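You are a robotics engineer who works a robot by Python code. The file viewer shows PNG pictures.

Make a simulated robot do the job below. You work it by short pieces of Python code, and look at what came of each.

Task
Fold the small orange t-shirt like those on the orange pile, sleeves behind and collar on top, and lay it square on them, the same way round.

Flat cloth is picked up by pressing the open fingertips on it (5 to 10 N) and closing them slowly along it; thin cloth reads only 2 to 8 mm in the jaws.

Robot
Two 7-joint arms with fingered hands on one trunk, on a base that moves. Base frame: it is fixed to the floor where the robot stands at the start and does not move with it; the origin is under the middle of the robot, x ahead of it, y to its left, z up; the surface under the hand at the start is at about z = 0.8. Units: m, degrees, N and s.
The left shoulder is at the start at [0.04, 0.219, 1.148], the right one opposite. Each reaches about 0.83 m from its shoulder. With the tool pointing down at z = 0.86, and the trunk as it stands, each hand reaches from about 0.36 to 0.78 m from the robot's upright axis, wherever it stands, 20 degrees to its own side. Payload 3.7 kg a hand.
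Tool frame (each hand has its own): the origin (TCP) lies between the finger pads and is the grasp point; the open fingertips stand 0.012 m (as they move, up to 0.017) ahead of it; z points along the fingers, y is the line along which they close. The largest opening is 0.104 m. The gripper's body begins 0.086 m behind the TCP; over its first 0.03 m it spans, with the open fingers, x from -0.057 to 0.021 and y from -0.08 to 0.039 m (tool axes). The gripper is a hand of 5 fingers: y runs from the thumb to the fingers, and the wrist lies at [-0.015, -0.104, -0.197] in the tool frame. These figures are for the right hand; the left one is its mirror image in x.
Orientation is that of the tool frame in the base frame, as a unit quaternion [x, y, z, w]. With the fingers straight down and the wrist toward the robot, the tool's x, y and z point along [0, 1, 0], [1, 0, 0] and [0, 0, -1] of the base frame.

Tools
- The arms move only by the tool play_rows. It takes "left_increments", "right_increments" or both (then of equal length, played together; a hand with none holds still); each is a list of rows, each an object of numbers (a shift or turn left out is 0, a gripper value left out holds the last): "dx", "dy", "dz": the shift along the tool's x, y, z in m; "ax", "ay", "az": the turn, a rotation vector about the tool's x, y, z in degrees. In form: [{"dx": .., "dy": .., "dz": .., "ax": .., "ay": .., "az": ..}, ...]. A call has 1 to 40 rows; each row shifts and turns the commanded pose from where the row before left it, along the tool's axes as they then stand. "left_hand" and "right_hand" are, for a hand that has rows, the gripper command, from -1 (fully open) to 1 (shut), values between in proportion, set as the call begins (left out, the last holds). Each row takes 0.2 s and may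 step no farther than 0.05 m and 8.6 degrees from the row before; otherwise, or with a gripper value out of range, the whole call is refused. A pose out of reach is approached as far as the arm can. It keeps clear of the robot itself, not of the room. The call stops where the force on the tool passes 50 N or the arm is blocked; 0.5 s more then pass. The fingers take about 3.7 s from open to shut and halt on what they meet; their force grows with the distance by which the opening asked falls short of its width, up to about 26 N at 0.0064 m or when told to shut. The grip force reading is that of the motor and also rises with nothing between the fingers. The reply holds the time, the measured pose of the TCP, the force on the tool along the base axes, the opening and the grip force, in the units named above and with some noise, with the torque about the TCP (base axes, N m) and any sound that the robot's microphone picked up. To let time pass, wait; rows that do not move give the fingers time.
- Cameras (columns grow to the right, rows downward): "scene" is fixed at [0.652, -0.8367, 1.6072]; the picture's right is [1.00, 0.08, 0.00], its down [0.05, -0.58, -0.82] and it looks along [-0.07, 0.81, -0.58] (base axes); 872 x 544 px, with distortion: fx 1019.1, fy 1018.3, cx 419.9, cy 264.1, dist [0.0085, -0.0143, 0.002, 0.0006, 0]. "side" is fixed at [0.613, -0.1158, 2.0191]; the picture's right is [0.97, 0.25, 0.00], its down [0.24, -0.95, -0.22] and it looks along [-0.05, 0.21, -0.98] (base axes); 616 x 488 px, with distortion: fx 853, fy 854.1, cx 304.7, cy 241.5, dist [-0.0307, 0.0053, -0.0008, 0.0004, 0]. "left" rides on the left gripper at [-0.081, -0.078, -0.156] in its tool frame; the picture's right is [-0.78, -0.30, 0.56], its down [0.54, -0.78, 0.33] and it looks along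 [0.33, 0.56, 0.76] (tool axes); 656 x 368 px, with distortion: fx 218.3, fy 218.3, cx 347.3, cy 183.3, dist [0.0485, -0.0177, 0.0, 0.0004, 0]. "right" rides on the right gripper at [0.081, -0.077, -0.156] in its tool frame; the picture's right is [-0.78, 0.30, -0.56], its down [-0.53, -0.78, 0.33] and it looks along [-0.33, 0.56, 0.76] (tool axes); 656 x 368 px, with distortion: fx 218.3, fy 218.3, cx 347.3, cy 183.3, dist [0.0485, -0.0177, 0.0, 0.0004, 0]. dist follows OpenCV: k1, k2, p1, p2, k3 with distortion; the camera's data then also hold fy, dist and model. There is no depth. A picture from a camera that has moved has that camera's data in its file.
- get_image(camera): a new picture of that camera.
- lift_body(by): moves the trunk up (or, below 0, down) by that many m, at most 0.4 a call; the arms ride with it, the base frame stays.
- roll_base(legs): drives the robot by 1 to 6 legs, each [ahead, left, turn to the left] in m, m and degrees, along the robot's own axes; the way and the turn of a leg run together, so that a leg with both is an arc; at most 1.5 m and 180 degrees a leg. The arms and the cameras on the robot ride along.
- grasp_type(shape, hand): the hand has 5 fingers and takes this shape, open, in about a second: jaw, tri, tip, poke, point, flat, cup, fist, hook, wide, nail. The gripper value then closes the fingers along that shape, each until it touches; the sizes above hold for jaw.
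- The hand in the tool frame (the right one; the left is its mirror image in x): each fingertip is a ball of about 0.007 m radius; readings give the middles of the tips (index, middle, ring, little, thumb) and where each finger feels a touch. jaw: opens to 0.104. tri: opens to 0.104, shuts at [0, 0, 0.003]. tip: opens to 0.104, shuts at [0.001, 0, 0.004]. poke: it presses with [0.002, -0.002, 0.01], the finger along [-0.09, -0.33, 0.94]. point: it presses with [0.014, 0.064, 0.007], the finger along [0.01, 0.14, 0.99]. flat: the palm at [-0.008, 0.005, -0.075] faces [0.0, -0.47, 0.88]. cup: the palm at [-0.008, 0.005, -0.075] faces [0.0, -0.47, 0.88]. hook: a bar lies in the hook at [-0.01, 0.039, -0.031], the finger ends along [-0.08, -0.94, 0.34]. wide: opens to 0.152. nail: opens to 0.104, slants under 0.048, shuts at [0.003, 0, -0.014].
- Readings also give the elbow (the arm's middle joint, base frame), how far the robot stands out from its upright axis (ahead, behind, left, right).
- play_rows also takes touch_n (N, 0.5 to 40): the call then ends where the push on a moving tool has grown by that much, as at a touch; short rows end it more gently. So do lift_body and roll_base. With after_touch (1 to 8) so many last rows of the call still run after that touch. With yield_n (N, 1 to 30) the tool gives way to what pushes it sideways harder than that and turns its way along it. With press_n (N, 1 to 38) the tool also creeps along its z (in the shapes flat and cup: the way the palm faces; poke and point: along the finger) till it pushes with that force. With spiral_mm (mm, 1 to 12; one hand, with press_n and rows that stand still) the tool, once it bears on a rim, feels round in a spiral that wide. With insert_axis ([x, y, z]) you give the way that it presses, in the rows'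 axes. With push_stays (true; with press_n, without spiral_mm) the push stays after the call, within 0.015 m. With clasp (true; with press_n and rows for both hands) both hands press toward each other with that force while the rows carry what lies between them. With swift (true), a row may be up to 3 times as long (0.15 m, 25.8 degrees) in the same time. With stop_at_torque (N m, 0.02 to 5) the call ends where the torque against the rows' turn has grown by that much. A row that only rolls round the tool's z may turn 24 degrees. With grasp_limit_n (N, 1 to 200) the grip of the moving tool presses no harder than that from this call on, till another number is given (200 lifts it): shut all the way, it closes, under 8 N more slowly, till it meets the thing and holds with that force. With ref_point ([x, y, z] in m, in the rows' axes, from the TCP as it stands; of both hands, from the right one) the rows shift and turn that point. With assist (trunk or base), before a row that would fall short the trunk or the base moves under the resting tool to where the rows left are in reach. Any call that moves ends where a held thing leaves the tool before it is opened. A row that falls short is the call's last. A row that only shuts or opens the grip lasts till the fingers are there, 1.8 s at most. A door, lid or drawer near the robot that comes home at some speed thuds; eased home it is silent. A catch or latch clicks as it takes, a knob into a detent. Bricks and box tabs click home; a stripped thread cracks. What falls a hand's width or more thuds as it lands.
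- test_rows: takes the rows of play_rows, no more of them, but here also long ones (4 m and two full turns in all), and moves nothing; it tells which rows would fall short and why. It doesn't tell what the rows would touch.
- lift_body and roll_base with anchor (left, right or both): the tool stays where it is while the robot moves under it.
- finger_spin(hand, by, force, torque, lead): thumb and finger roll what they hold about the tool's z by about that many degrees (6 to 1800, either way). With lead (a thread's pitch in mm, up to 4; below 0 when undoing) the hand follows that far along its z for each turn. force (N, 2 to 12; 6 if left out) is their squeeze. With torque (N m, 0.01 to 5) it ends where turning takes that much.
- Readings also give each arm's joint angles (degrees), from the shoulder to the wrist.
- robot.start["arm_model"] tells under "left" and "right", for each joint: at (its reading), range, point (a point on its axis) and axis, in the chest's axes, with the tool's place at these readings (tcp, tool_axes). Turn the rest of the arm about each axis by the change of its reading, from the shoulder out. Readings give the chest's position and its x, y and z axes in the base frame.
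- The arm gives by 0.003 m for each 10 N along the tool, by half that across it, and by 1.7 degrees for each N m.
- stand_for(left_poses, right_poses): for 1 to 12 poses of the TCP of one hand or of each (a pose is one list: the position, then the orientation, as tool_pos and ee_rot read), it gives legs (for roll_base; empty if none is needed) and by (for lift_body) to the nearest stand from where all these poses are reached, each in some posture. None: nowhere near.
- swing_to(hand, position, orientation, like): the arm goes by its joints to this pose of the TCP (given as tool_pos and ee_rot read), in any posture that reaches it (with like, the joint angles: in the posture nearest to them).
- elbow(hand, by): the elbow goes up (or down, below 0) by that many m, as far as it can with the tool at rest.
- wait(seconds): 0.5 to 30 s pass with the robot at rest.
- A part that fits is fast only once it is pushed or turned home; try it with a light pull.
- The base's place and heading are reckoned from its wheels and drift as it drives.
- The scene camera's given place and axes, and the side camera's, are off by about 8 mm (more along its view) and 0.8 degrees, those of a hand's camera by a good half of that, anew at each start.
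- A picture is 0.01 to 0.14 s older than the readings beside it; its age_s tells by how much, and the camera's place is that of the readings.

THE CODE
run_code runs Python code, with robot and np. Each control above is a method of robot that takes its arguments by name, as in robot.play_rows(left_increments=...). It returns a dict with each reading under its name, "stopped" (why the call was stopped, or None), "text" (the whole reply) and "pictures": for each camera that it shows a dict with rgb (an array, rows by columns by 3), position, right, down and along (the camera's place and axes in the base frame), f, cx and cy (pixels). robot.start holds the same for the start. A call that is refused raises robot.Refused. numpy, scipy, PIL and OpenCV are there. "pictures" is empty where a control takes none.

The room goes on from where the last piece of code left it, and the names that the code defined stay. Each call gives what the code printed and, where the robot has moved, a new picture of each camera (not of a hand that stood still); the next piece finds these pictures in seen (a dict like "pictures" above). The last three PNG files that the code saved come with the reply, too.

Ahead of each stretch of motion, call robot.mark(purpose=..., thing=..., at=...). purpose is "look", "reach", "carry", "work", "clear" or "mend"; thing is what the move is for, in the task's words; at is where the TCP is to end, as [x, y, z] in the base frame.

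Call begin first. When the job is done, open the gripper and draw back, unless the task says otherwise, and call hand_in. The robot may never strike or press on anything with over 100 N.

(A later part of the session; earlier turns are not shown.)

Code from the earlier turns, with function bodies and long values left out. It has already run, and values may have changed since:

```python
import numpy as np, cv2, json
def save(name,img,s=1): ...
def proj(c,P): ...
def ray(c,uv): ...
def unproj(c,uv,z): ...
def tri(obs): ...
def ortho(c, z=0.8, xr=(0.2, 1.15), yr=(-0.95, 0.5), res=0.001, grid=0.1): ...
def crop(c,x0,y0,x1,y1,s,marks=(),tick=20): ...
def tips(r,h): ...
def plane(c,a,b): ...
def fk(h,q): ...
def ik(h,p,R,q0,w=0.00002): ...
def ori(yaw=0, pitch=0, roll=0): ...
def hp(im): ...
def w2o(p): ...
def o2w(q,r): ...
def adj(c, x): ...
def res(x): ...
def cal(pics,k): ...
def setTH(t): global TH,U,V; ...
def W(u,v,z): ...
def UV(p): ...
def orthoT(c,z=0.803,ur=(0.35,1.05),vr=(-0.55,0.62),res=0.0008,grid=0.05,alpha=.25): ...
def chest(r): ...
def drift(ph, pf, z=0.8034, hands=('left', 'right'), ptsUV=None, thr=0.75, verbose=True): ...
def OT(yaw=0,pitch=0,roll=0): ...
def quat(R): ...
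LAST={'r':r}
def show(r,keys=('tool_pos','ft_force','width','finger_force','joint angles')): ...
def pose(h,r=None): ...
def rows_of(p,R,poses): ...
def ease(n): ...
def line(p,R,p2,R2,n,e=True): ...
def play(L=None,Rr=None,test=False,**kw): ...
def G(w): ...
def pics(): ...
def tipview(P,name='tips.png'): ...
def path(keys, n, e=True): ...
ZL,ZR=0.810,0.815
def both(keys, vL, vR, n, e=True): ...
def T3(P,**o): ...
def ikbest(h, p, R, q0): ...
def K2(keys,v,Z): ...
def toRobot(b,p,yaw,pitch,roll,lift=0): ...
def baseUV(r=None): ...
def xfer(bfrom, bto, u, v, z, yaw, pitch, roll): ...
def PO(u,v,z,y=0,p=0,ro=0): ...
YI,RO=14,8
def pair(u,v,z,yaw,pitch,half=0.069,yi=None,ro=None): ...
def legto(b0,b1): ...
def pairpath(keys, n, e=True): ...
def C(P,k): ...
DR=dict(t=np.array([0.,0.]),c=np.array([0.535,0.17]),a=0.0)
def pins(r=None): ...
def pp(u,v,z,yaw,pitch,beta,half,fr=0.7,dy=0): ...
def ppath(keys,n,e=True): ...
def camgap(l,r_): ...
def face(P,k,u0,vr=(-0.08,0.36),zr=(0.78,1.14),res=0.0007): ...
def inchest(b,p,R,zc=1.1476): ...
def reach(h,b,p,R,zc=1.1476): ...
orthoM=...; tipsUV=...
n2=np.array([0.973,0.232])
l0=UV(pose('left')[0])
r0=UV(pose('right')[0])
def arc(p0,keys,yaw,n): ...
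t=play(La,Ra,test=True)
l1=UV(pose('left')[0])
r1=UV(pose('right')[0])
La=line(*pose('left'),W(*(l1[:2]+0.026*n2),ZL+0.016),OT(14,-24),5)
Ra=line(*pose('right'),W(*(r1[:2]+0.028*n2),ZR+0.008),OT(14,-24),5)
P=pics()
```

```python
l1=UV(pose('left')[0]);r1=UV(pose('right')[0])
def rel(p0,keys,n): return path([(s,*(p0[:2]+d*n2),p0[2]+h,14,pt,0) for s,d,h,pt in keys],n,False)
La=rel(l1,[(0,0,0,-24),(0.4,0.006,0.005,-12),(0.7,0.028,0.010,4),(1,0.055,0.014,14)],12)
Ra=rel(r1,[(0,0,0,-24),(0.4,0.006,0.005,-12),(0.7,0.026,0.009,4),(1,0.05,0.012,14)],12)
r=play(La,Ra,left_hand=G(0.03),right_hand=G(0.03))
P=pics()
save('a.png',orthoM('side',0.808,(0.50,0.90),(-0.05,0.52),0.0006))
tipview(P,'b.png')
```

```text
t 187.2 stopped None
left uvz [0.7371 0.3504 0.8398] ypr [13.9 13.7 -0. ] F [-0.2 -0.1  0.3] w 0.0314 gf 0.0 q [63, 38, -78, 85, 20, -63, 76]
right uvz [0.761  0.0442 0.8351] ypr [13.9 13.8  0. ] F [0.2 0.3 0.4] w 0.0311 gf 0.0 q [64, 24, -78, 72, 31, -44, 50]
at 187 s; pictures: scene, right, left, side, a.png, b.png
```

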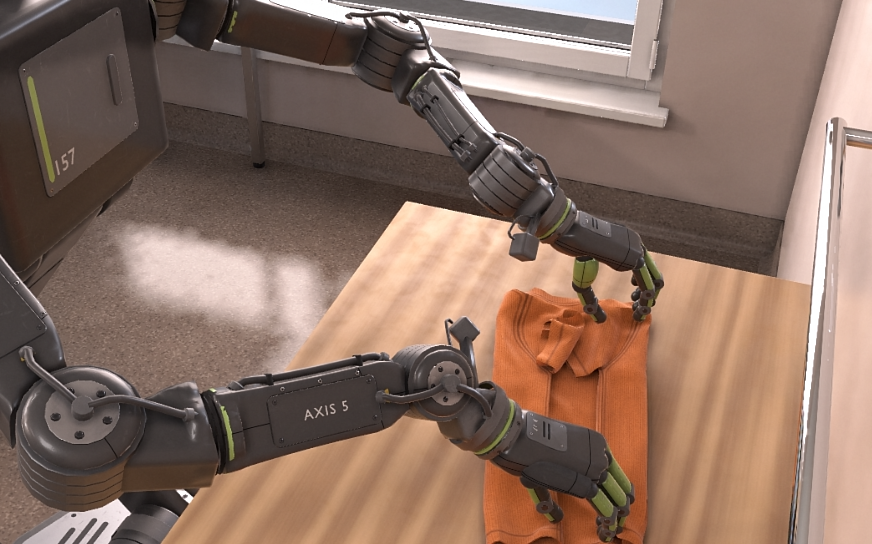

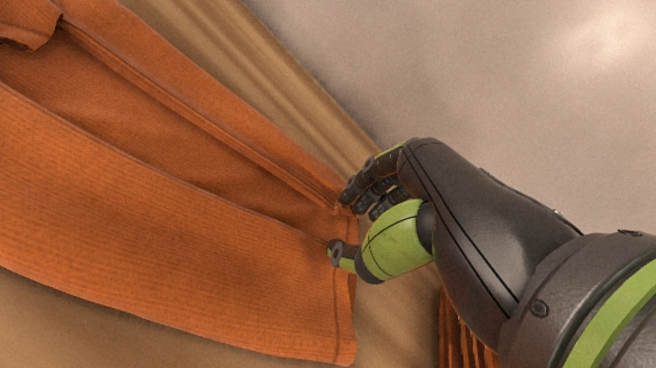

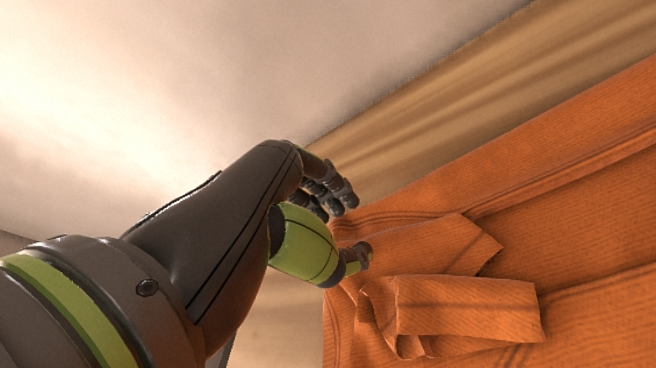

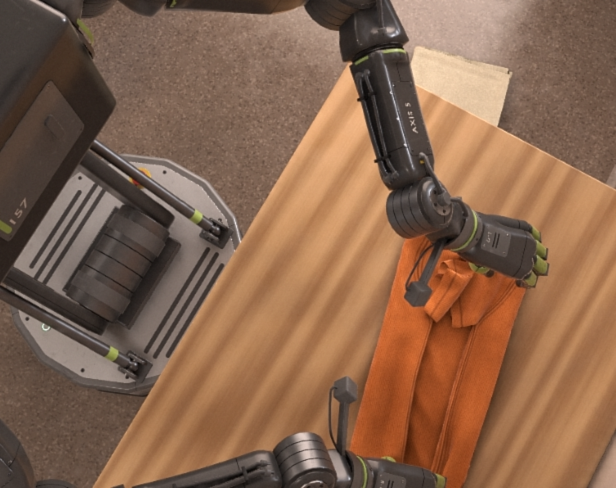

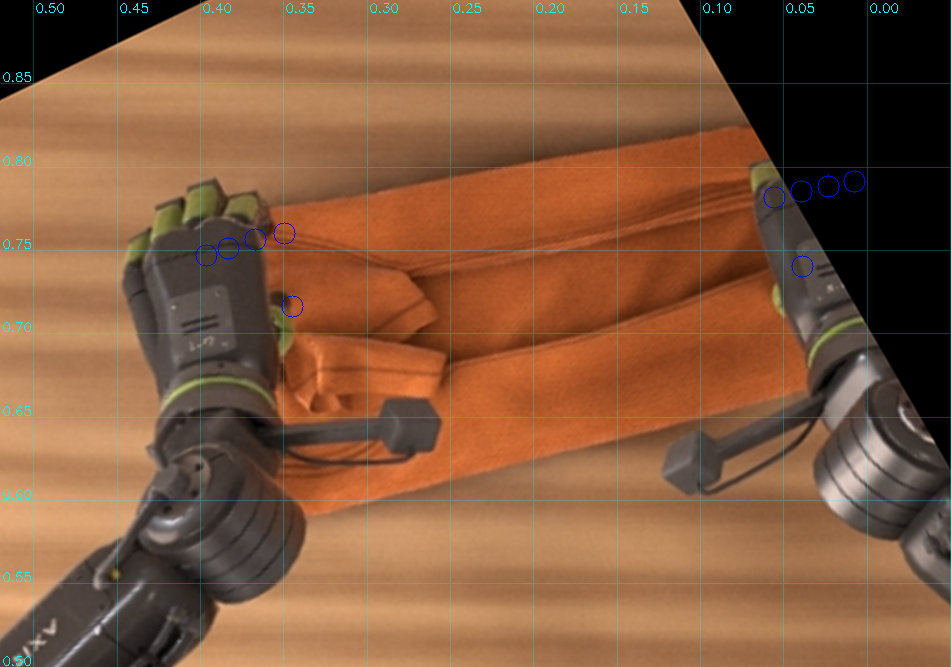

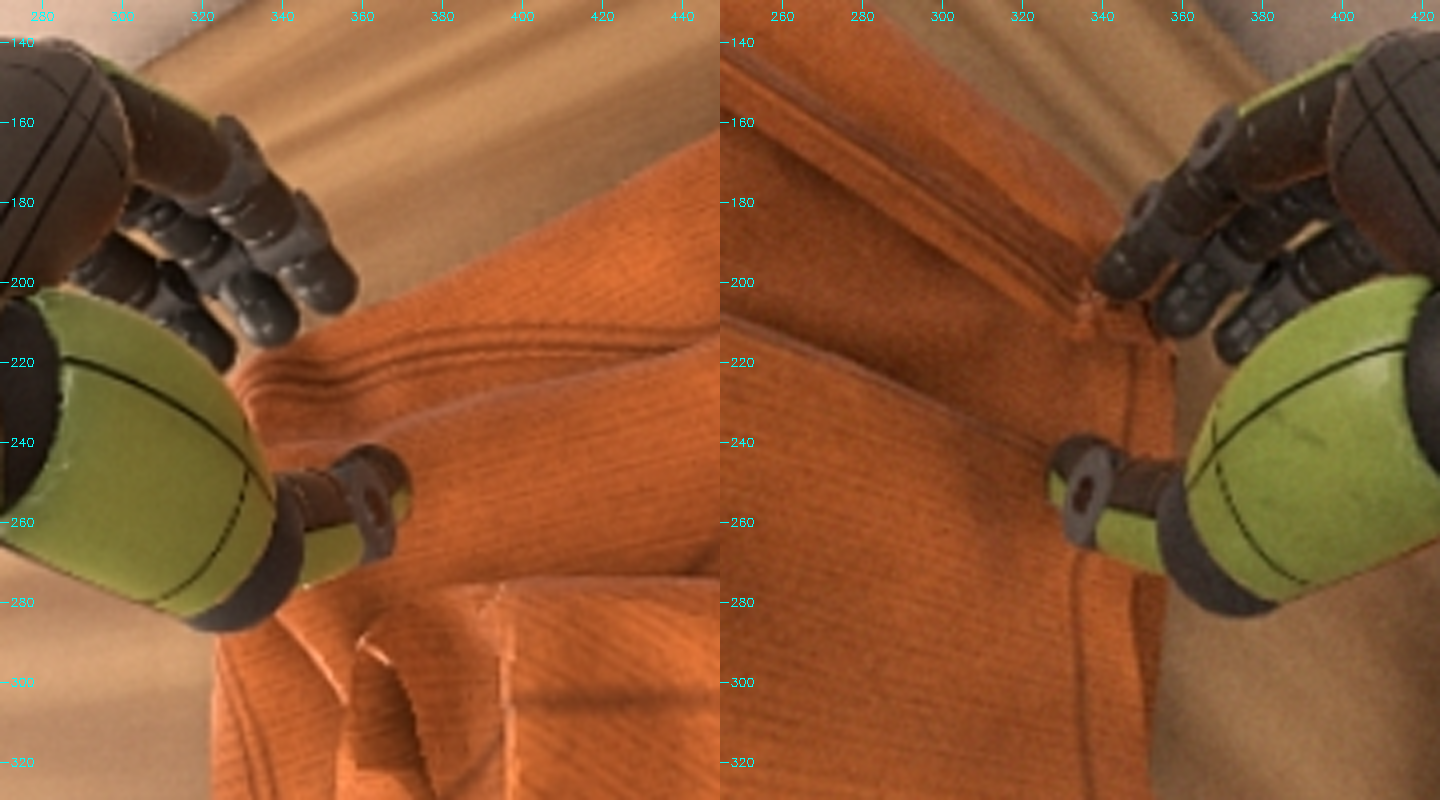

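```python
print(baseUV(),LAST['r']['chest position'])
far0=np.array([0.745,0.40]);near0=np.array([0.612,0.37]);ax=np.array([0.2,-0.98])
def eposes(h,p0):
    yaw,sg=(-78,-1) if h=='left' else (102,1);Z=ZL if h=='left' else ZR
    return [(W(*(p0+d*ax),Z+z),OT(yaw,sg*pt)) for d,z,pt in [(0,0,0),(0.19,0.17,12),(0.36,0.02,25)]]
QS={'left':np.array([74,34,-70,70,90,-70,-20.]),'right':np.array([74,24,-65,70,90,-70,-20.])}
for asg in (1,2):
    pl0,pr0=(far0,near0) if asg==1 else (near0,far0)
    for b in [(0.21,0.15,0),(0.21,0.22,0),(0.21,0.12,12),(0.21,0.2,12),(0.21,0.15,-12),(0.21,0.22,-12),(0.21,0.08,24)]:
        o=[]
        for h,p0 in(('left',pl0),('right',pr0)):
            o.append([(lambda q,e:(round(float(e),3),int(q[3]),int(q[5])))(*reach(h,b,p,R,1.12)) for p,R in eposes(h,p0)])
        print(asg,b,o)
```

```text
[ 0.09307649  0.12875642 -0.6       ] [0.1298, 0.1003, 1.1677]
1 (0.21, 0.15, 0) [[(0.0, 72, -70), (0.0, 61, -85), (0.032, 15, -68)], [(0.0, 66, -62), (0.0, 90, -76), (0.0, 73, -83)]]
1 (0.21, 0.22, 0) [[(0.0, 76, -66), (0.0, 54, -83), (0.06, 24, -61)], [(0.0, 80, -63), (0.0, 93, -80), (0.0, 67, -90)]]
1 (0.21, 0.12, 12) [[(0.0, 51, -77), (0.0, 39, -87), (0.061, 30, -63)], [(0.0, 73, -60), (0.0, 100, -71), (0.0, 87, -73)]]
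1 (0.21, 0.2, 12) [[(0.0, 59, -72), (0.0, 27, -84), (0.095, 38, -55)], [(0.0, 89, -61), (0.0, 105, -74), (0.0, 81, -80)]]
1 (0.21, 0.15, -12) [[(0.0, 84, -61), (0.0, 77, -85), (0.0, 8, -76)], [(0.014, 58, -54), (0.0, 76, -80), (0.0, 56, -89)]]
1 (0.21, 0.22, -12) [[(0.0, 89, -58), (0.0, 72, -83), (0.025, 7, -70)], [(0.0, 66, -66), (0.0, 80, -84), (0.0, 49, -96)]]
1 (0.21, 0.08, 24) [[(0.009, 7, -83), (0.013, 11, -85), (0.091, 41, -57)], [(0.0, 78, -58), (0.0, 108, -66), (0.0, 98, -56)]]
2 (0.21, 0.15, 0) [[(0.0, 109, -54), (0.0, 99, -82), (0.0, 53, -77)], [(0.038, 28, -53), (0.0, 34, -86), (0.017, 7, -92)]]
2 (0.21, 0.22, 0) [[(0.0, 112, -54), (0.0, 92, -81), (0.019, 44, -70)], [(0.006, 18, -65), (0.0, 43, -89), (0.024, 7, -97)]]
2 (0.21, 0.12, 12) [[(0.0, 96, -65), (0.0, 89, -83), (0.01, 49, -73)], [(0.013, 12, -60), (0.0, 56, -81), (0.0, 36, -89)]]
2 (0.21, 0.2, 12) [[(0.0, 101, -61), (0.0, 82, -81), (0.055, 56, -64)], [(0.0, 42, -67), (0.0, 64, -85), (0.0, 26, -97)]]
2 (0.21, 0.15, -12) [[(0.0, 117, -42), (0.0, 111, -83), (0.0, 71, -78)], [(0.085, 45, -44), (0.02, 11, -82), (0.047, 7, -86)]]
2 (0.21, 0.22, -12) [[(0.0, 121, -43), (0.0, 104, -82), (0.0, 52, -77)], [(0.049, 37, -54), (0.011, 7, -91), (0.053, 7, -90)]]
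2 (0.21, 0.08, 24) [[(0.0, 80, -74), (0.0, 77, -85), (0.036, 57, -69)], [(0.0, 16, -63), (0.0, 69, -76), (0.0, 58, -80)]]
at 187 s; pictures: none, as the robot has not moved
```

```python
save('a.png',np.hstack([crop(P['scene'],500,285,640,395,6),crop(P['side'],405,235,515,345,6)]))
save('b.png',crop(P['left'],310,190,570,368,4))
```

```text
at 187 s; pictures: a.png, b.png
```

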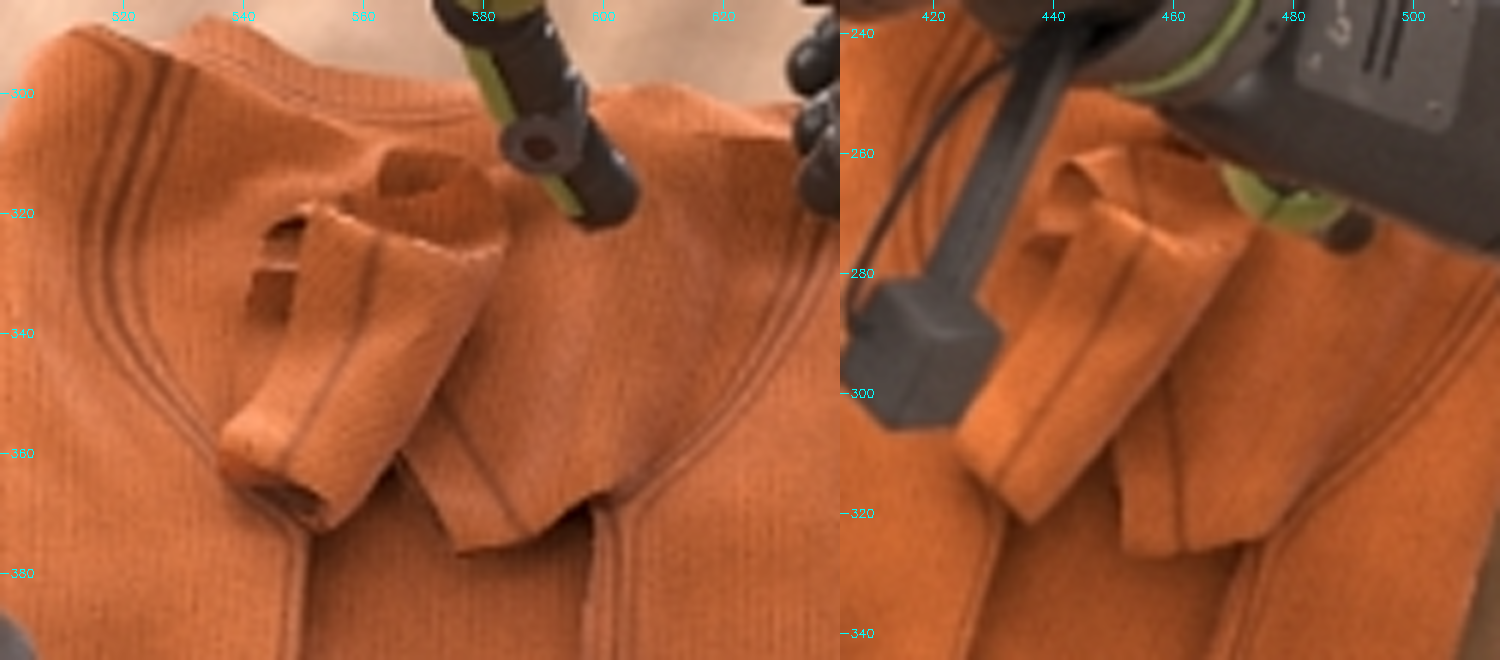

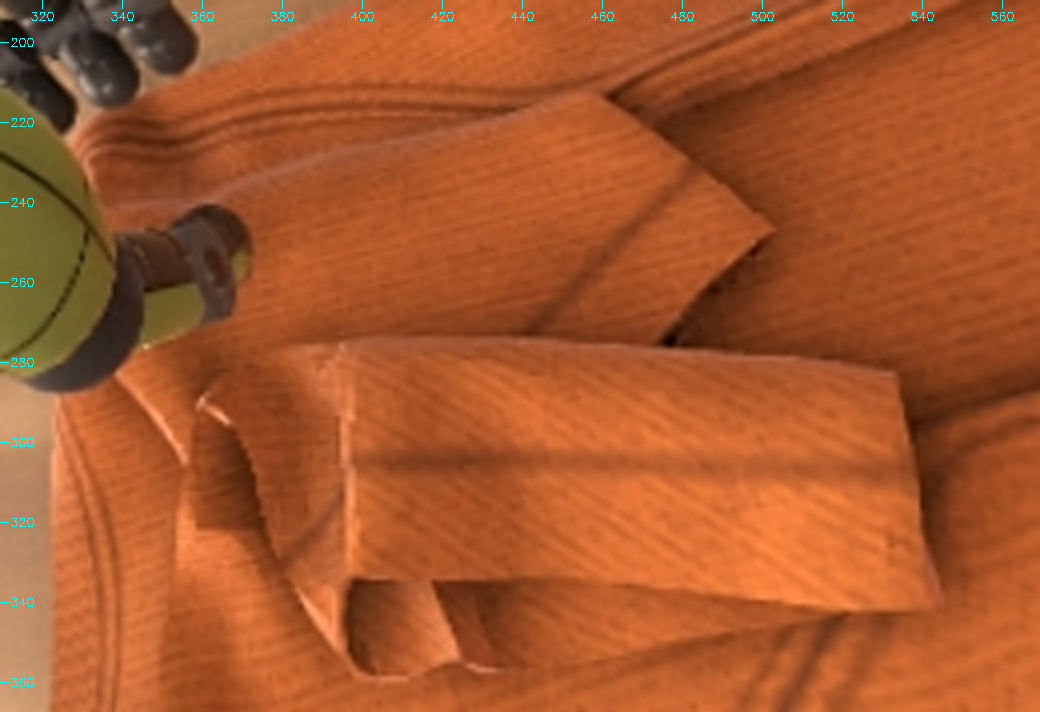

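```python
print('cuff top corner');T3(P,left=(397,334),scene=(551,319),side=(448,268))
print('seam at top');T3(P,left=(396,305),scene=(563,323),side=(455,272))
print('cuff low corner');T3(P,left=(544,340),scene=(536,359),side=(424,308))
print('seam low');T3(P,left=(538,307),scene=(547,364),side=(431,315))
print('sl1 corner');T3(P,left=(503,247),scene=(575,376),side=(452,326))
print('armpit1');T3(P,left=(458,213),scene=(601,366),side=(479,318))
print('armpit2');T3(P,left=(541,298),scene=(549,374),side=(430,320))
print('shoulder seam2');T3(P,scene=(526,295),side=(428,221))
```

```text
cuff top corner
[0.6625 0.3218 0.8327] [[-4.5, -2.1], [0.4, 0.8], [-1.6, 0.5]]
seam at top
[0.6763 0.3223 0.8303] [[-4.3, 0.6], [-0.6, 0.8], [-0.0, 1.3]]
cuff low corner
[0.6615 0.2552 0.8245] [[-9.3, -3.7], [-0.5, -0.5], [-1.5, 1.6]]
seam low
[0.6748 0.2521 0.8233] [[-8.8, -4.3], [-1.1, -0.3], [-1.2, 1.3]]
sl1 corner
[0.7086 0.2559 0.8118] [[-5.2, -1.9], [-0.8, 0.2], [-1.0, 0.9]]
armpit1
[0.7351 0.2783 0.8176] [[-11.1, 0.9], [0.4, 0.0], [-3.3, 4.1]]
armpit2
[0.6791 0.2484 0.8123] [[-4.0, -0.8], [-1.1, -0.2], [0.1, 1.1]]
shoulder seam2
[0.6119 0.3747 0.8188] [[-3.8, -0.0], [3.3, 0.7]]
at 187 s; pictures: none, as the robot has not moved
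```

```python
print(YI,RO)
QS={'left':np.array([70,40,-60,70,90,-70,-10.]),'right':np.array([70,10,-75,70,40,-70,50.])}
hemc=np.array([0.748,0.045]);shc=np.array([0.678,0.375])
def chk(b,c,z,yaw,pt,half,zc=1.13,yi=20,ro=8):
    l,r_=pair(c[0],c[1],z,yaw,pt,half,yi,ro)
    return [(lambda q,e:(round(float(e),3),int(q[1]),int(q[3]),int(q[5])))(*reach(h,b,*x,zc)) for h,x in(('left',l),('right',r_))]
for b in [(0.21,0.25,-35),(0.21,0.35,-35),(0.21,0.3,-45),(0.21,0.4,-45),(0.21,0.35,-55),(0.21,0.45,-55)]:
    print('S1',b,chk(b,hemc,ZL,-78,0,0.057),chk(b,hemc-0.09*ax,ZL+0.12,-78,5,0.057))
for b in [(0.21,0.6,-35),(0.21,0.7,-35),(0.21,0.6,-45),(0.21,0.7,-45),(0.21,0.8,-45),(0.21,0.7,-55),(0.21,0.8,-55)]:
    print('S2',b,chk(b,shc+0.09*ax,ZL+0.12,-78,12,0.057),chk(b,shc,ZL+0.02,-78,25,0.057),chk(b,shc,ZL,-78,0,0.065))
```

```text
14 8
S1 (0.21, 0.25, -35) [(0.0, 29, 52, -69), (0.0, -4, 77, -95)] [(0.0, 51, 80, -75), (0.0, -15, 81, -100)]
S1 (0.21, 0.35, -35) [(0.003, 2, 7, -68), (0.0, 6, 77, -87)] [(0.0, 35, 67, -73), (0.0, 0, 88, -100)]
S1 (0.21, 0.3, -45) [(0.0, 38, 57, -66), (0.0, -10, 67, -85)] [(0.0, 61, 85, -70), (0.0, -18, 76, -100)]
S1 (0.21, 0.4, -45) [(0.0, 13, 18, -67), (0.0, -2, 62, -76)] [(0.0, 44, 71, -70), (0.0, -7, 79, -99)]
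S1 (0.21, 0.35, -55) [(0.0, 47, 61, -63), (0.0, -19, 51, -72)] [(0.0, 71, 89, -63), (0.012, -19, 74, -87)]
S1 (0.21, 0.45, -55) [(0.0, 23, 25, -65), (0.0, -17, 36, -61)] [(0.0, 52, 74, -67), (0.0, -15, 66, -88)]
S2 (0.21, 0.6, -35) [(0.0, 24, 64, -63), (0.0, 14, 99, -100)] [(0.0, 41, 84, -46), (0.0, -9, 95, -100)] [(0.0, 33, 70, -64), (0.0, 9, 99, -100)]
S2 (0.21, 0.7, -35) [(0.0, 1, 26, -63), (0.0, 23, 95, -96)] [(0.0, 25, 68, -45), (0.0, 11, 99, -100)] [(0.0, 13, 44, -64), (0.0, 20, 98, -93)]
S2 (0.21, 0.6, -45) [(0.0, 41, 77, -61), (0.0, 1, 90, -100)] [(0.0, 57, 93, -39), (0.0, -15, 88, -100)] [(0.0, 49, 82, -59), (0.0, -2, 91, -98)]
S2 (0.21, 0.7, -45) [(0.0, 22, 52, -60), (0.0, 10, 85, -90)] [(0.0, 41, 80, -40), (0.0, 2, 90, -98)] [(0.0, 31, 62, -61), (0.0, 8, 89, -88)]
S2 (0.21, 0.8, -45) [(0.018, -2, 7, -56), (0.0, 15, 73, -77)] [(0.0, 23, 57, -42), (0.0, 12, 86, -84)] [(0.0, 4, 16, -62), (0.0, 15, 80, -77)]
S2 (0.21, 0.7, -55) [(0.0, 40, 68, -59), (0.0, -3, 73, -83)] [(0.0, 57, 90, -33), (0.0, -7, 81, -91)] [(0.0, 48, 75, -57), (0.0, -3, 78, -83)]
S2 (0.21, 0.8, -55) [(0.0, 17, 30, -59), (0.0, 0, 58, -69)] [(0.0, 40, 71, -37), (0.0, 0, 75, -78)] [(0.0, 28, 48, -59), (0.0, 1, 67, -72)]
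at 187 s; pictures: none, as the robot has not moved
```

```python
robot.mark(purpose='work',thing='small orange t-shirt: stroke the curled sleeve tip flat',at=W(0.735,0.293,0.85).tolist())
l1=UV(pose('left')[0]);r1=UV(pose('right')[0])
s0=np.array([0.627,0.270])
La=path([(0,*l1,14,14,0),(0.3,0.705,0.325,0.866,14,6,0),(0.7,0.64,0.278,0.862,14,-6,0),(1,*s0,0.836,14,-10,0)],10)
La+=path([(0,*s0,0.836,14,-10,0),(0.3,*(s0+0.035*n2),0.8345,14,-10,0),(0.7,*(s0+0.08*n2),0.837,14,-10,0),(0.88,*(s0+0.103*n2),0.843,14,-10,0),(1,*(s0+0.112*n2),0.862,14,-8,0)],12)
Ra=line(*pose('right'),W(0.72,0.04,0.88),OT(0,0,4),10);Ra+=[Ra[-1]]*12
print(min(camgap(a,b) for a,b in zip(La,Ra)))
t=play(La,Ra,test=True)
if 'every row is in reach' in t['text']:
    r=play(La,Ra)
    P=pics()
    save('a.png',orthoM('side',0.808,(0.50,0.90),(-0.05,0.52),0.0006))
    save('b.png',crop(P['scene'],470,270,680,544,3.5))
```

```text
0.07726109456141182
every row is in reach
left fingertips at the last pose, as now bent (base frame): [[0.81, 0.082, 0.855], [0.81, 0.099, 0.855], [0.811, 0.116, 0.859], [0.815, 0.13, 0.87], [0.766, 0.089, 0.862]]
right fingertips at the last pose, as now bent (base frame): [[0.728, -0.153, 0.876], [0.723, -0.169, 0.875], [0.719, -0.185, 0.878], [0.716, -0.202, 0.889], [0.683, -0.147, 0.877]]
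t 192.7 stopped None
left uvz [0.7365 0.296  0.8615] ypr [14.1 -7.9  0.2] F [ 0.  -0.1  0.2] w 0.0314 gf 0.0 q [71, 25, -74, 67, 47, -74, 58]
right uvz [0.7198 0.0415 0.8802] ypr [0.  0.3 4.1] F [0.2 0.1 0.2] w 0.0311 gf 0.1 q [70, 24, -75, 79, 43, -67, 58]
at 193 s; pictures: scene, right, left, side, a.png, b.png
```

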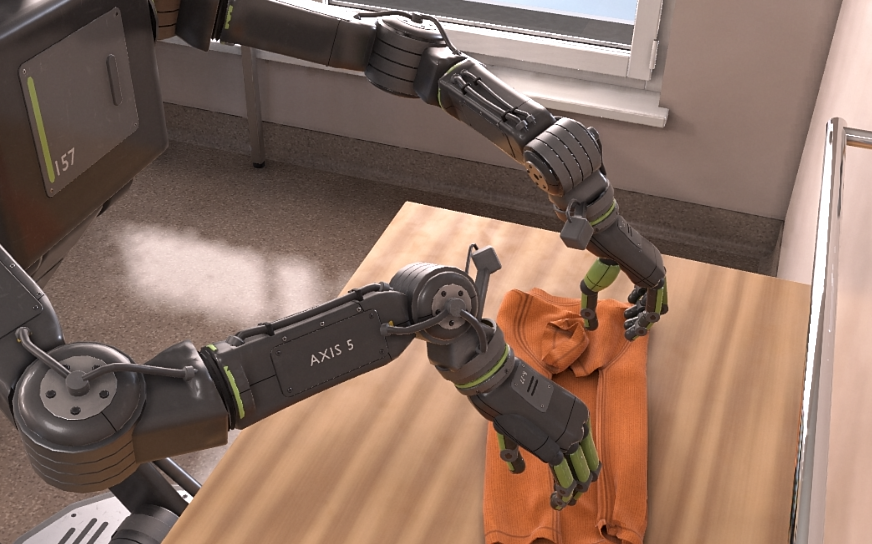

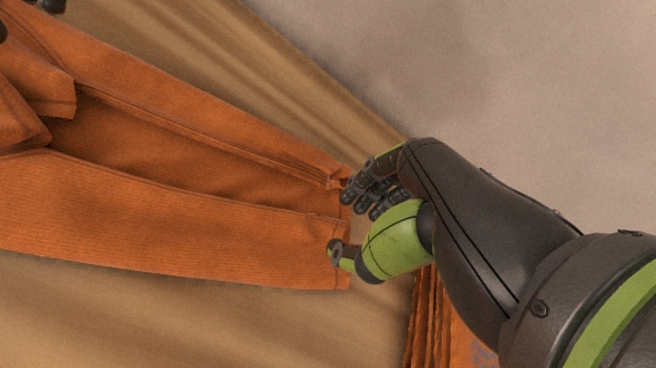

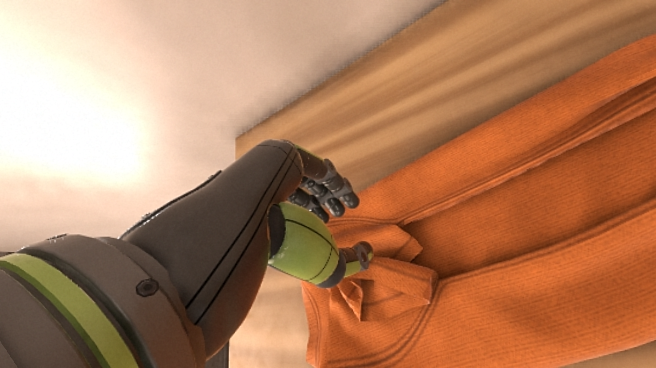

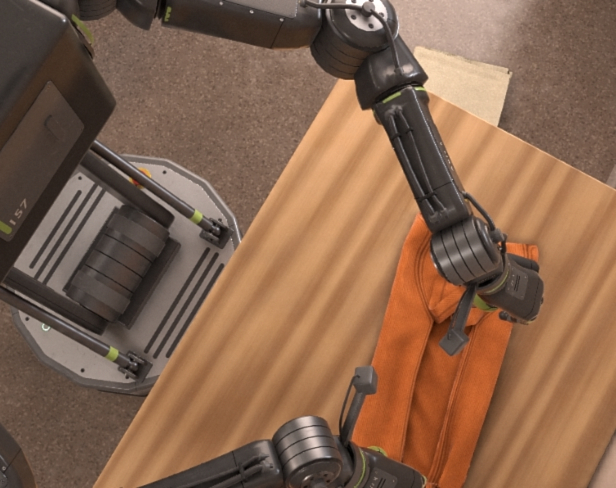

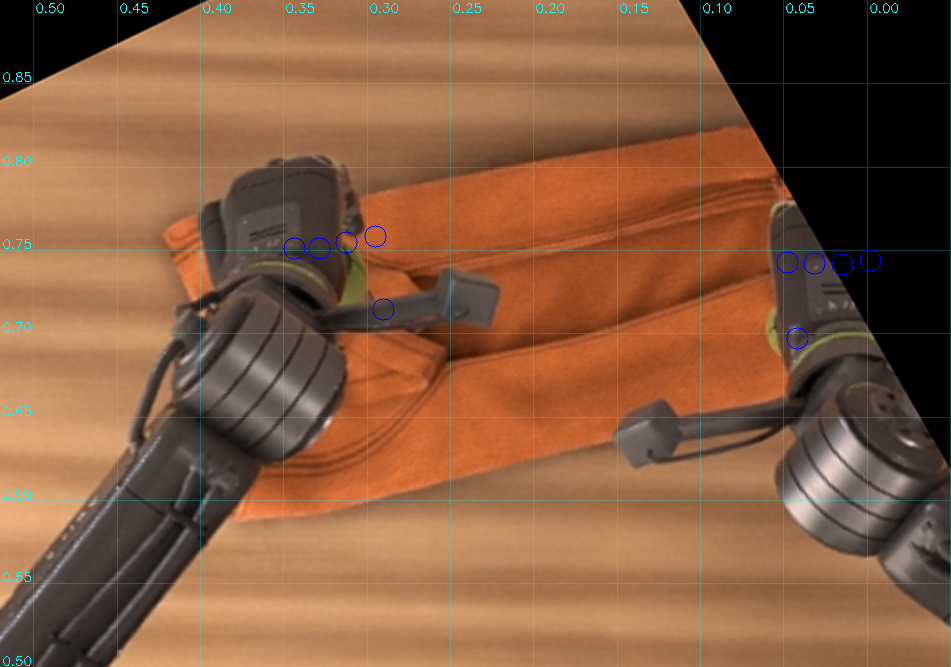

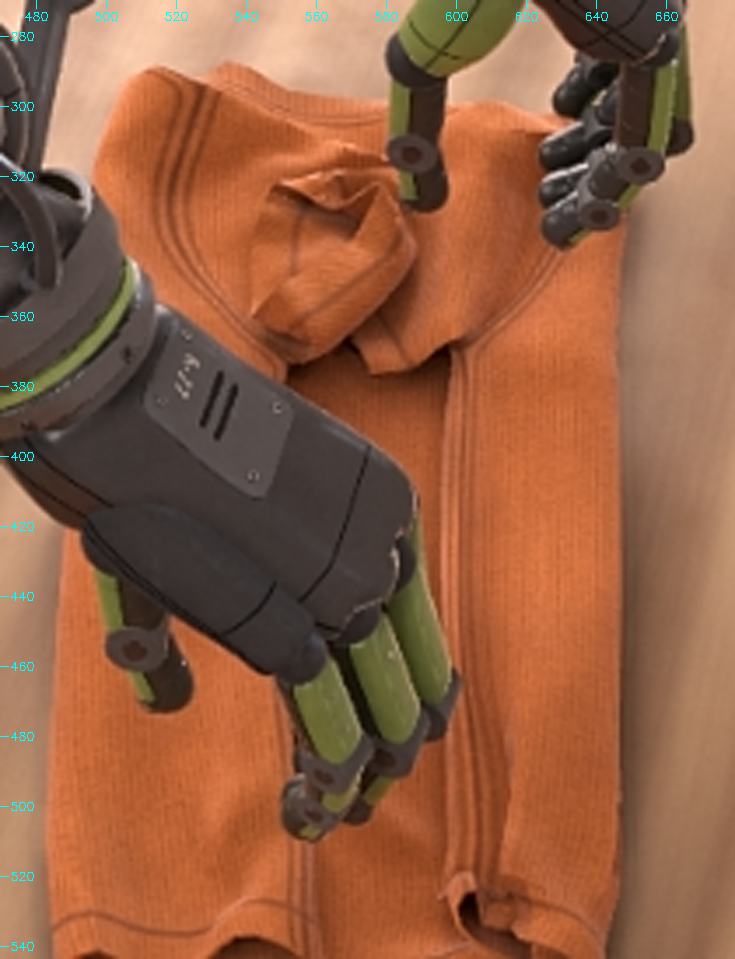

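```python
p,R=pose('left');tp=[p+R@np.array(t) for t in LAST['r']['left_fingertips']]
mk=lambda k:[proj(C(P,k),t) for t in tp]
save('a.png',np.hstack([crop(P['scene'],520,280,660,390,6,marks=mk('scene')),crop(P['side'],415,245,535,355,6,marks=mk('side'))]))
save('b.png',crop(P['left'],290,170,470,368,5,marks=mk('left')))
print(UV(np.array(tp)).round(4))
```

```text
[[0.7583 0.2947 0.8539]
 [0.7543 0.312  0.8536]
 [0.7507 0.3284 0.8585]
 [0.7507 0.3431 0.87  ]
 [0.7143 0.2897 0.8627]]
at 193 s; pictures: a.png, b.png
```

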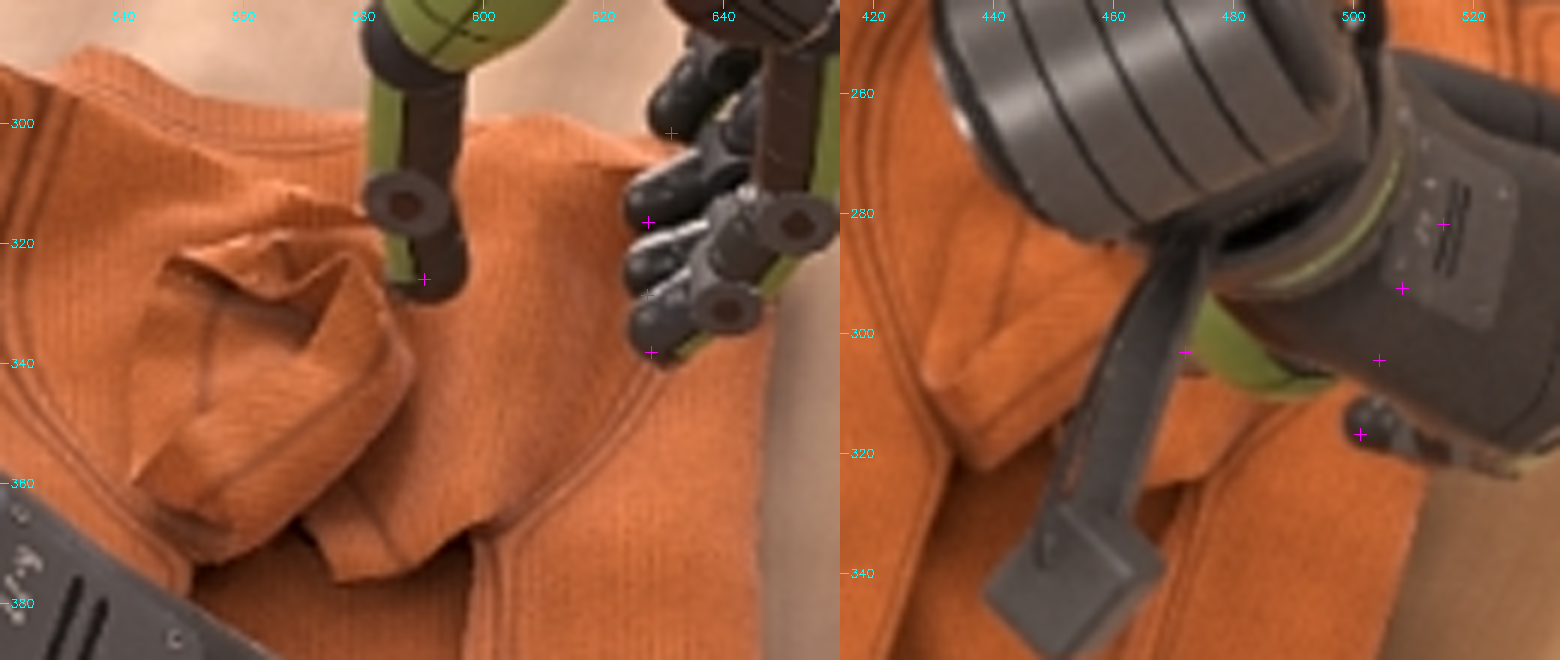

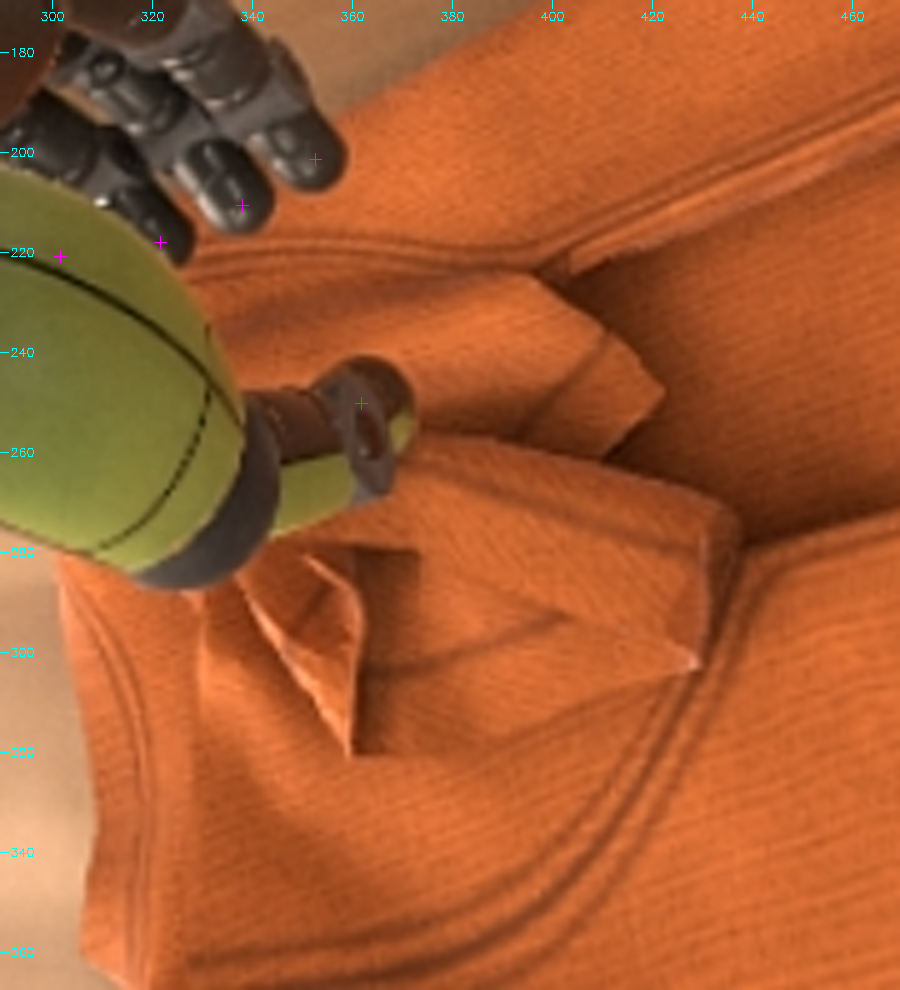

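```python
save('a.png',orthoM('right',0.806,(0.58,0.88),(-0.08,0.3),0.0004,hands=()))
save('b.png',orthoM('left',0.808,(0.55,0.88),(0.1,0.46),0.0004,hands=()))
```

```text
at 193 s; pictures: a.png, b.png
```

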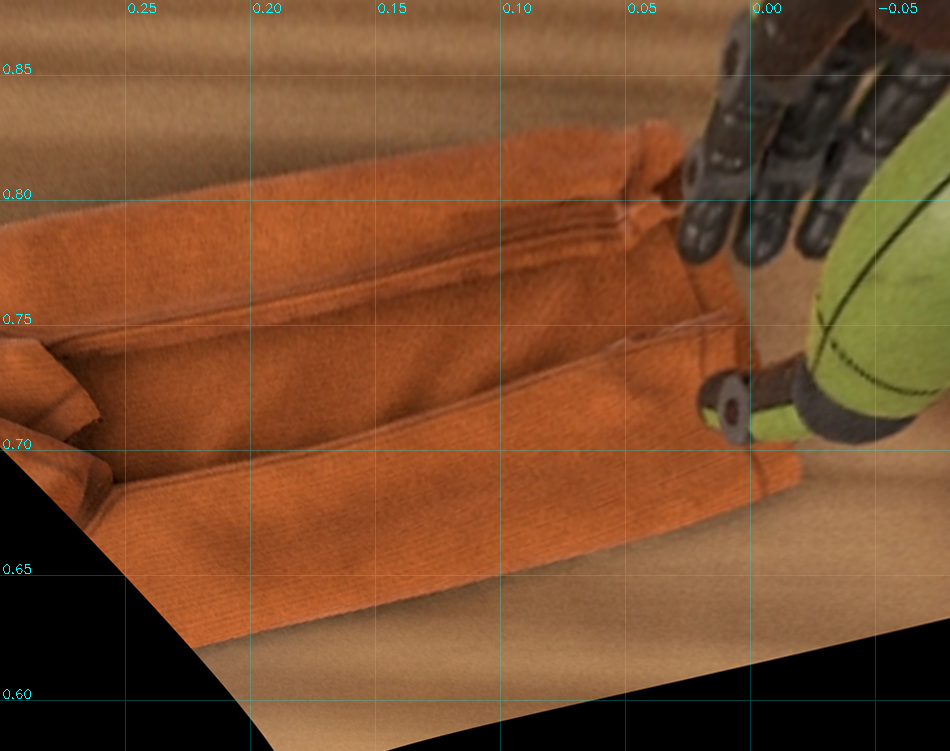

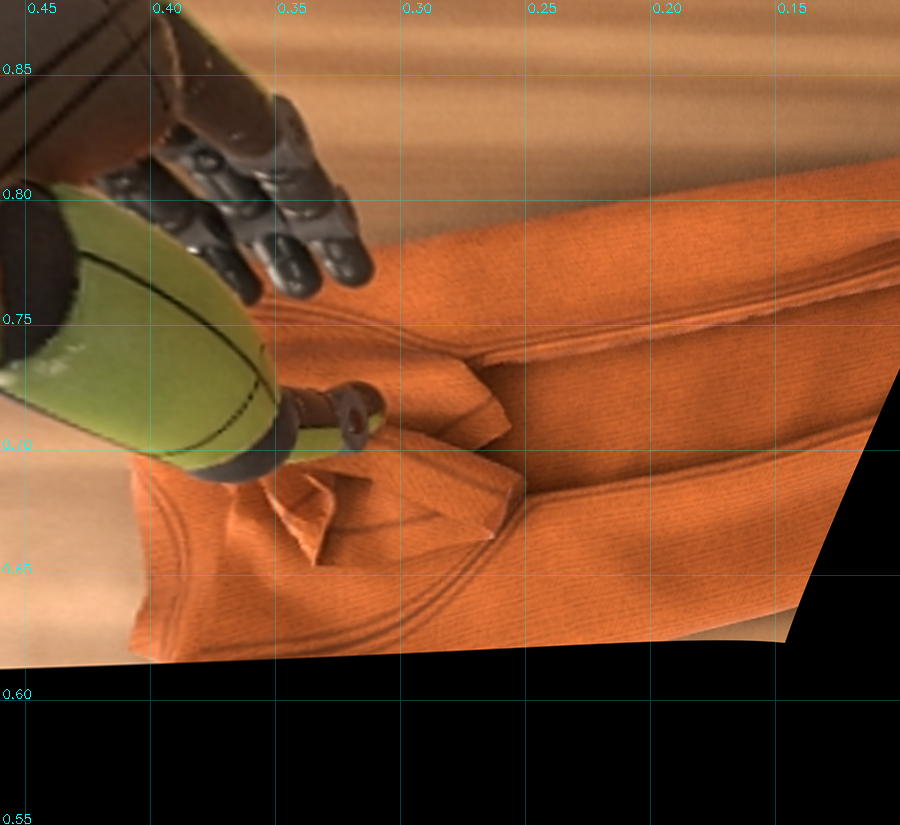

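```python
hemc=np.array([0.752,0.023]);shc=np.array([0.686,0.36]);ax=np.array([0.2,-0.98])
for b in [(0.21,0.30,-42),(0.21,0.34,-42),(0.21,0.36,-46)]:
    print('S1',b,chk(b,hemc,ZL,-72,0,0.053,yi=24),chk(b,hemc-0.07*ax,ZL+0.11,-75,5,0.053,yi=24))
    b2=(b[0]-0.21*ax[0],b[1]-0.21*ax[1],b[2])
    print('  S2',np.round(b2,3),chk(b2,shc,ZL+0.02,-80,25,0.053,yi=24),chk(b2,shc+[0,0.01],ZL,-78,0,0.062,yi=18),chk(b2,shc+0.05*ax,ZL+0.2,-78,0,0.062,yi=18))
l,r_=pair(*hemc,0.88,-72,0,0.053,24,8);print(camgap(l,r_))
```

```text
S1 (0.21, 0.3, -42) [(0.0, 30, 51, -65), (0.0, -2, 70, -77)] [(0.0, 48, 76, -71), (0.0, -10, 80, -99)]
  S2 [  0.168   0.506 -42.   ] [(0.0, 56, 82, -56), (0.017, -19, 75, -104)] [(0.0, 56, 78, -63), (0.0, -17, 74, -99)] [(0.0, 46, 72, -84), (0.0, -11, 76, -100)]
S1 (0.21, 0.34, -42) [(0.0, 22, 38, -66), (0.0, 0, 67, -74)] [(0.0, 41, 69, -71), (0.0, -5, 81, -96)]
  S2 [  0.168   0.546 -42.   ] [(0.0, 50, 79, -56), (0.0, -19, 72, -102)] [(0.0, 49, 74, -64), (0.0, -12, 76, -97)] [(0.0, 40, 65, -83), (0.0, -6, 77, -100)]
S1 (0.21, 0.36, -46) [(0.0, 25, 40, -65), (0.0, -3, 60, -69)] [(0.0, 45, 71, -70), (0.0, -7, 76, -91)]
  S2 [  0.168   0.566 -46.   ] [(0.0, 54, 81, -53), (0.002, -19, 71, -99)] [(0.0, 53, 75, -62), (0.0, -14, 73, -93)] [(0.0, 43, 67, -83), (0.0, -10, 73, -100)]
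0.06662525354485312
at 193 s; pictures: none, as the robot has not moved
```

```python
S1=(0.21,0.35,-42);b=baseUV()
x=xfer(S1,b,*hemc,0.885,-72,0,0);print(np.round(x,3))
l,r_=pair(x[0],x[1],x[2],x[3],0,0.053,24,8)
La=line(*pose('left'),*l,14);Ra=line(*pose('right'),*r_,14)
print([round(camgap(a,c),3) for a,c in zip(La,Ra)])
t=play(La,Ra,test=True)
if 'every row is in reach' in t['text'] and min(camgap(a,c) for a,c in zip(La,Ra))>0.06:
    robot.mark(purpose='reach',thing='small orange t-shirt: both hem corners',at=W(*hemc,0.812).tolist())
    r=play(La,Ra,left_hand=G(0.04),right_hand=G(0.034))
    leg=legto(b,S1);leg[2]/=1.03;print(leg)
    r=robot.roll_base(legs=[leg]);show(r);print(baseUV())
```

```text
[  0.716   0.242   0.885 -30.6     0.      0.   ]
[np.float64(0.102), np.float64(0.096), np.float64(0.089), np.float64(0.082), np.float64(0.077), np.float64(0.072), np.float64(0.069), np.float64(0.066), np.float64(0.065), np.float64(0.064), np.float64(0.065), np.float64(0.065), np.float64(0.066), np.float64(0.067)]
every row is in reach
left fingertips at the last pose, as now bent (base frame): [[0.794, 0.056, 0.882], [0.81, 0.062, 0.88], [0.826, 0.068, 0.881], [0.841, 0.071, 0.891], [0.784, 0.1, 0.882]]
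right fingertips at the last pose, as now bent (base frame): [[0.74, 0.002, 0.886], [0.733, -0.014, 0.883], [0.727, -0.029, 0.885], [0.722, -0.046, 0.895], [0.696, 0.013, 0.886]]
t 196.6 stopped None
left uvz [0.7436 0.2875 0.8854] ypr [-54.6   0.5  -8. ] F [-0.1 -0.1 -0.2] w 0.0406 gf 0.1 q [71, 22, -59, 41, 92, -68, -44]
right uvz [0.6893 0.1948 0.8888] ypr [-6.8  0.1  7.9] F [0.3 0.1 0. ] w 0.0343 gf 0.0 q [71, 4, -77, 72, 35, -76, 77]
[0.029200711748846142, 0.2540949911742846, -40.19417475728155]
t 199.3 stopped None
left uvz [0.8014 0.0453 0.8848] ypr [-95.7   0.4  -8. ] F [ 0.  -0.1  0.2] w 0.0406 gf 0.0 q [71, 22, -59, 41, 92, -68, -43]
right uvz [0.6999 0.0113 0.8888] ypr [-48.    0.    7.7] F [0.4 0.2 0.2] w 0.0343 gf 0.1 q [71, 4, -77, 72, 35, -76, 77]
[  0.21024423   0.35437374 -41.4       ]
at 199 s; pictures: scene, right, left, side
```

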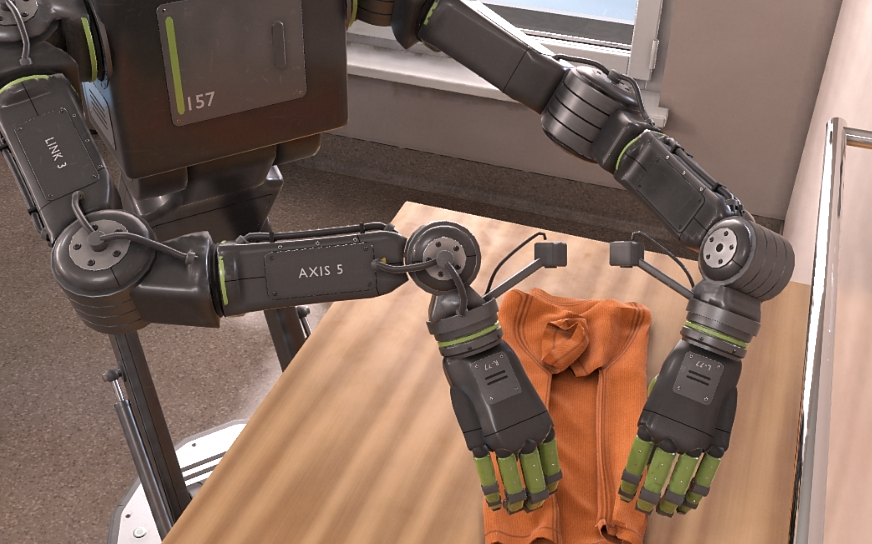

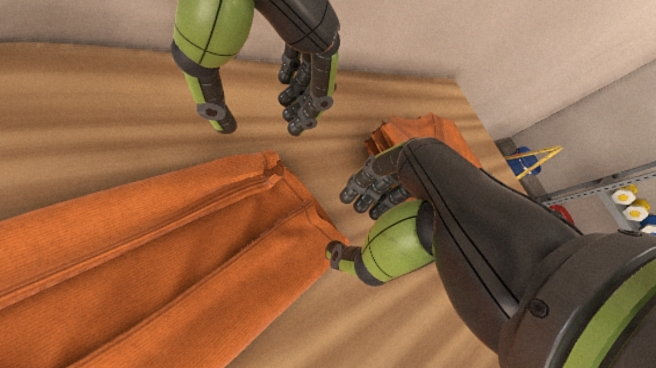

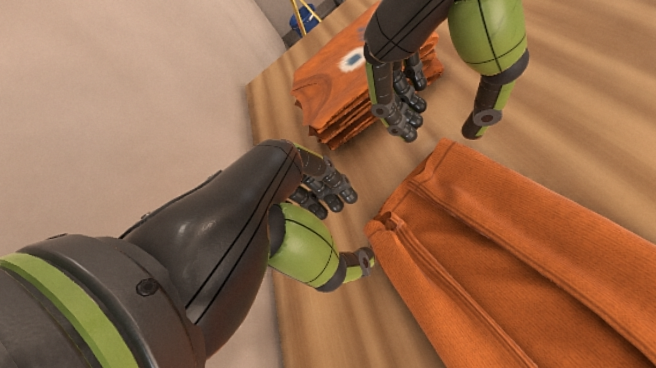

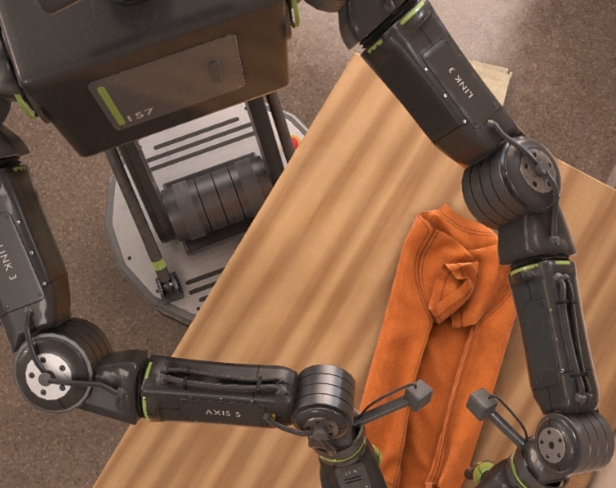

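```python
P=pics();print(DR)
save('a.png',np.hstack([orthoM('left',0.806,(0.62,0.88),(-0.06,0.22),0.0004),orthoM('right',0.806,(0.62,0.88),(-0.06,0.22),0.0004)]))
mk=lambda k:[proj(C(P,k),W(*t)) for h in('left','right') for t in tipsUV(h)]
save('b.png',crop(P['scene'],440,400,720,544,5,marks=mk('scene')))
```

```text
{'t': array([-0.01 , -0.003]), 'c': array([0.535, 0.17 ]), 'a': 0.0}
at 199 s; pictures: a.png, b.png
```

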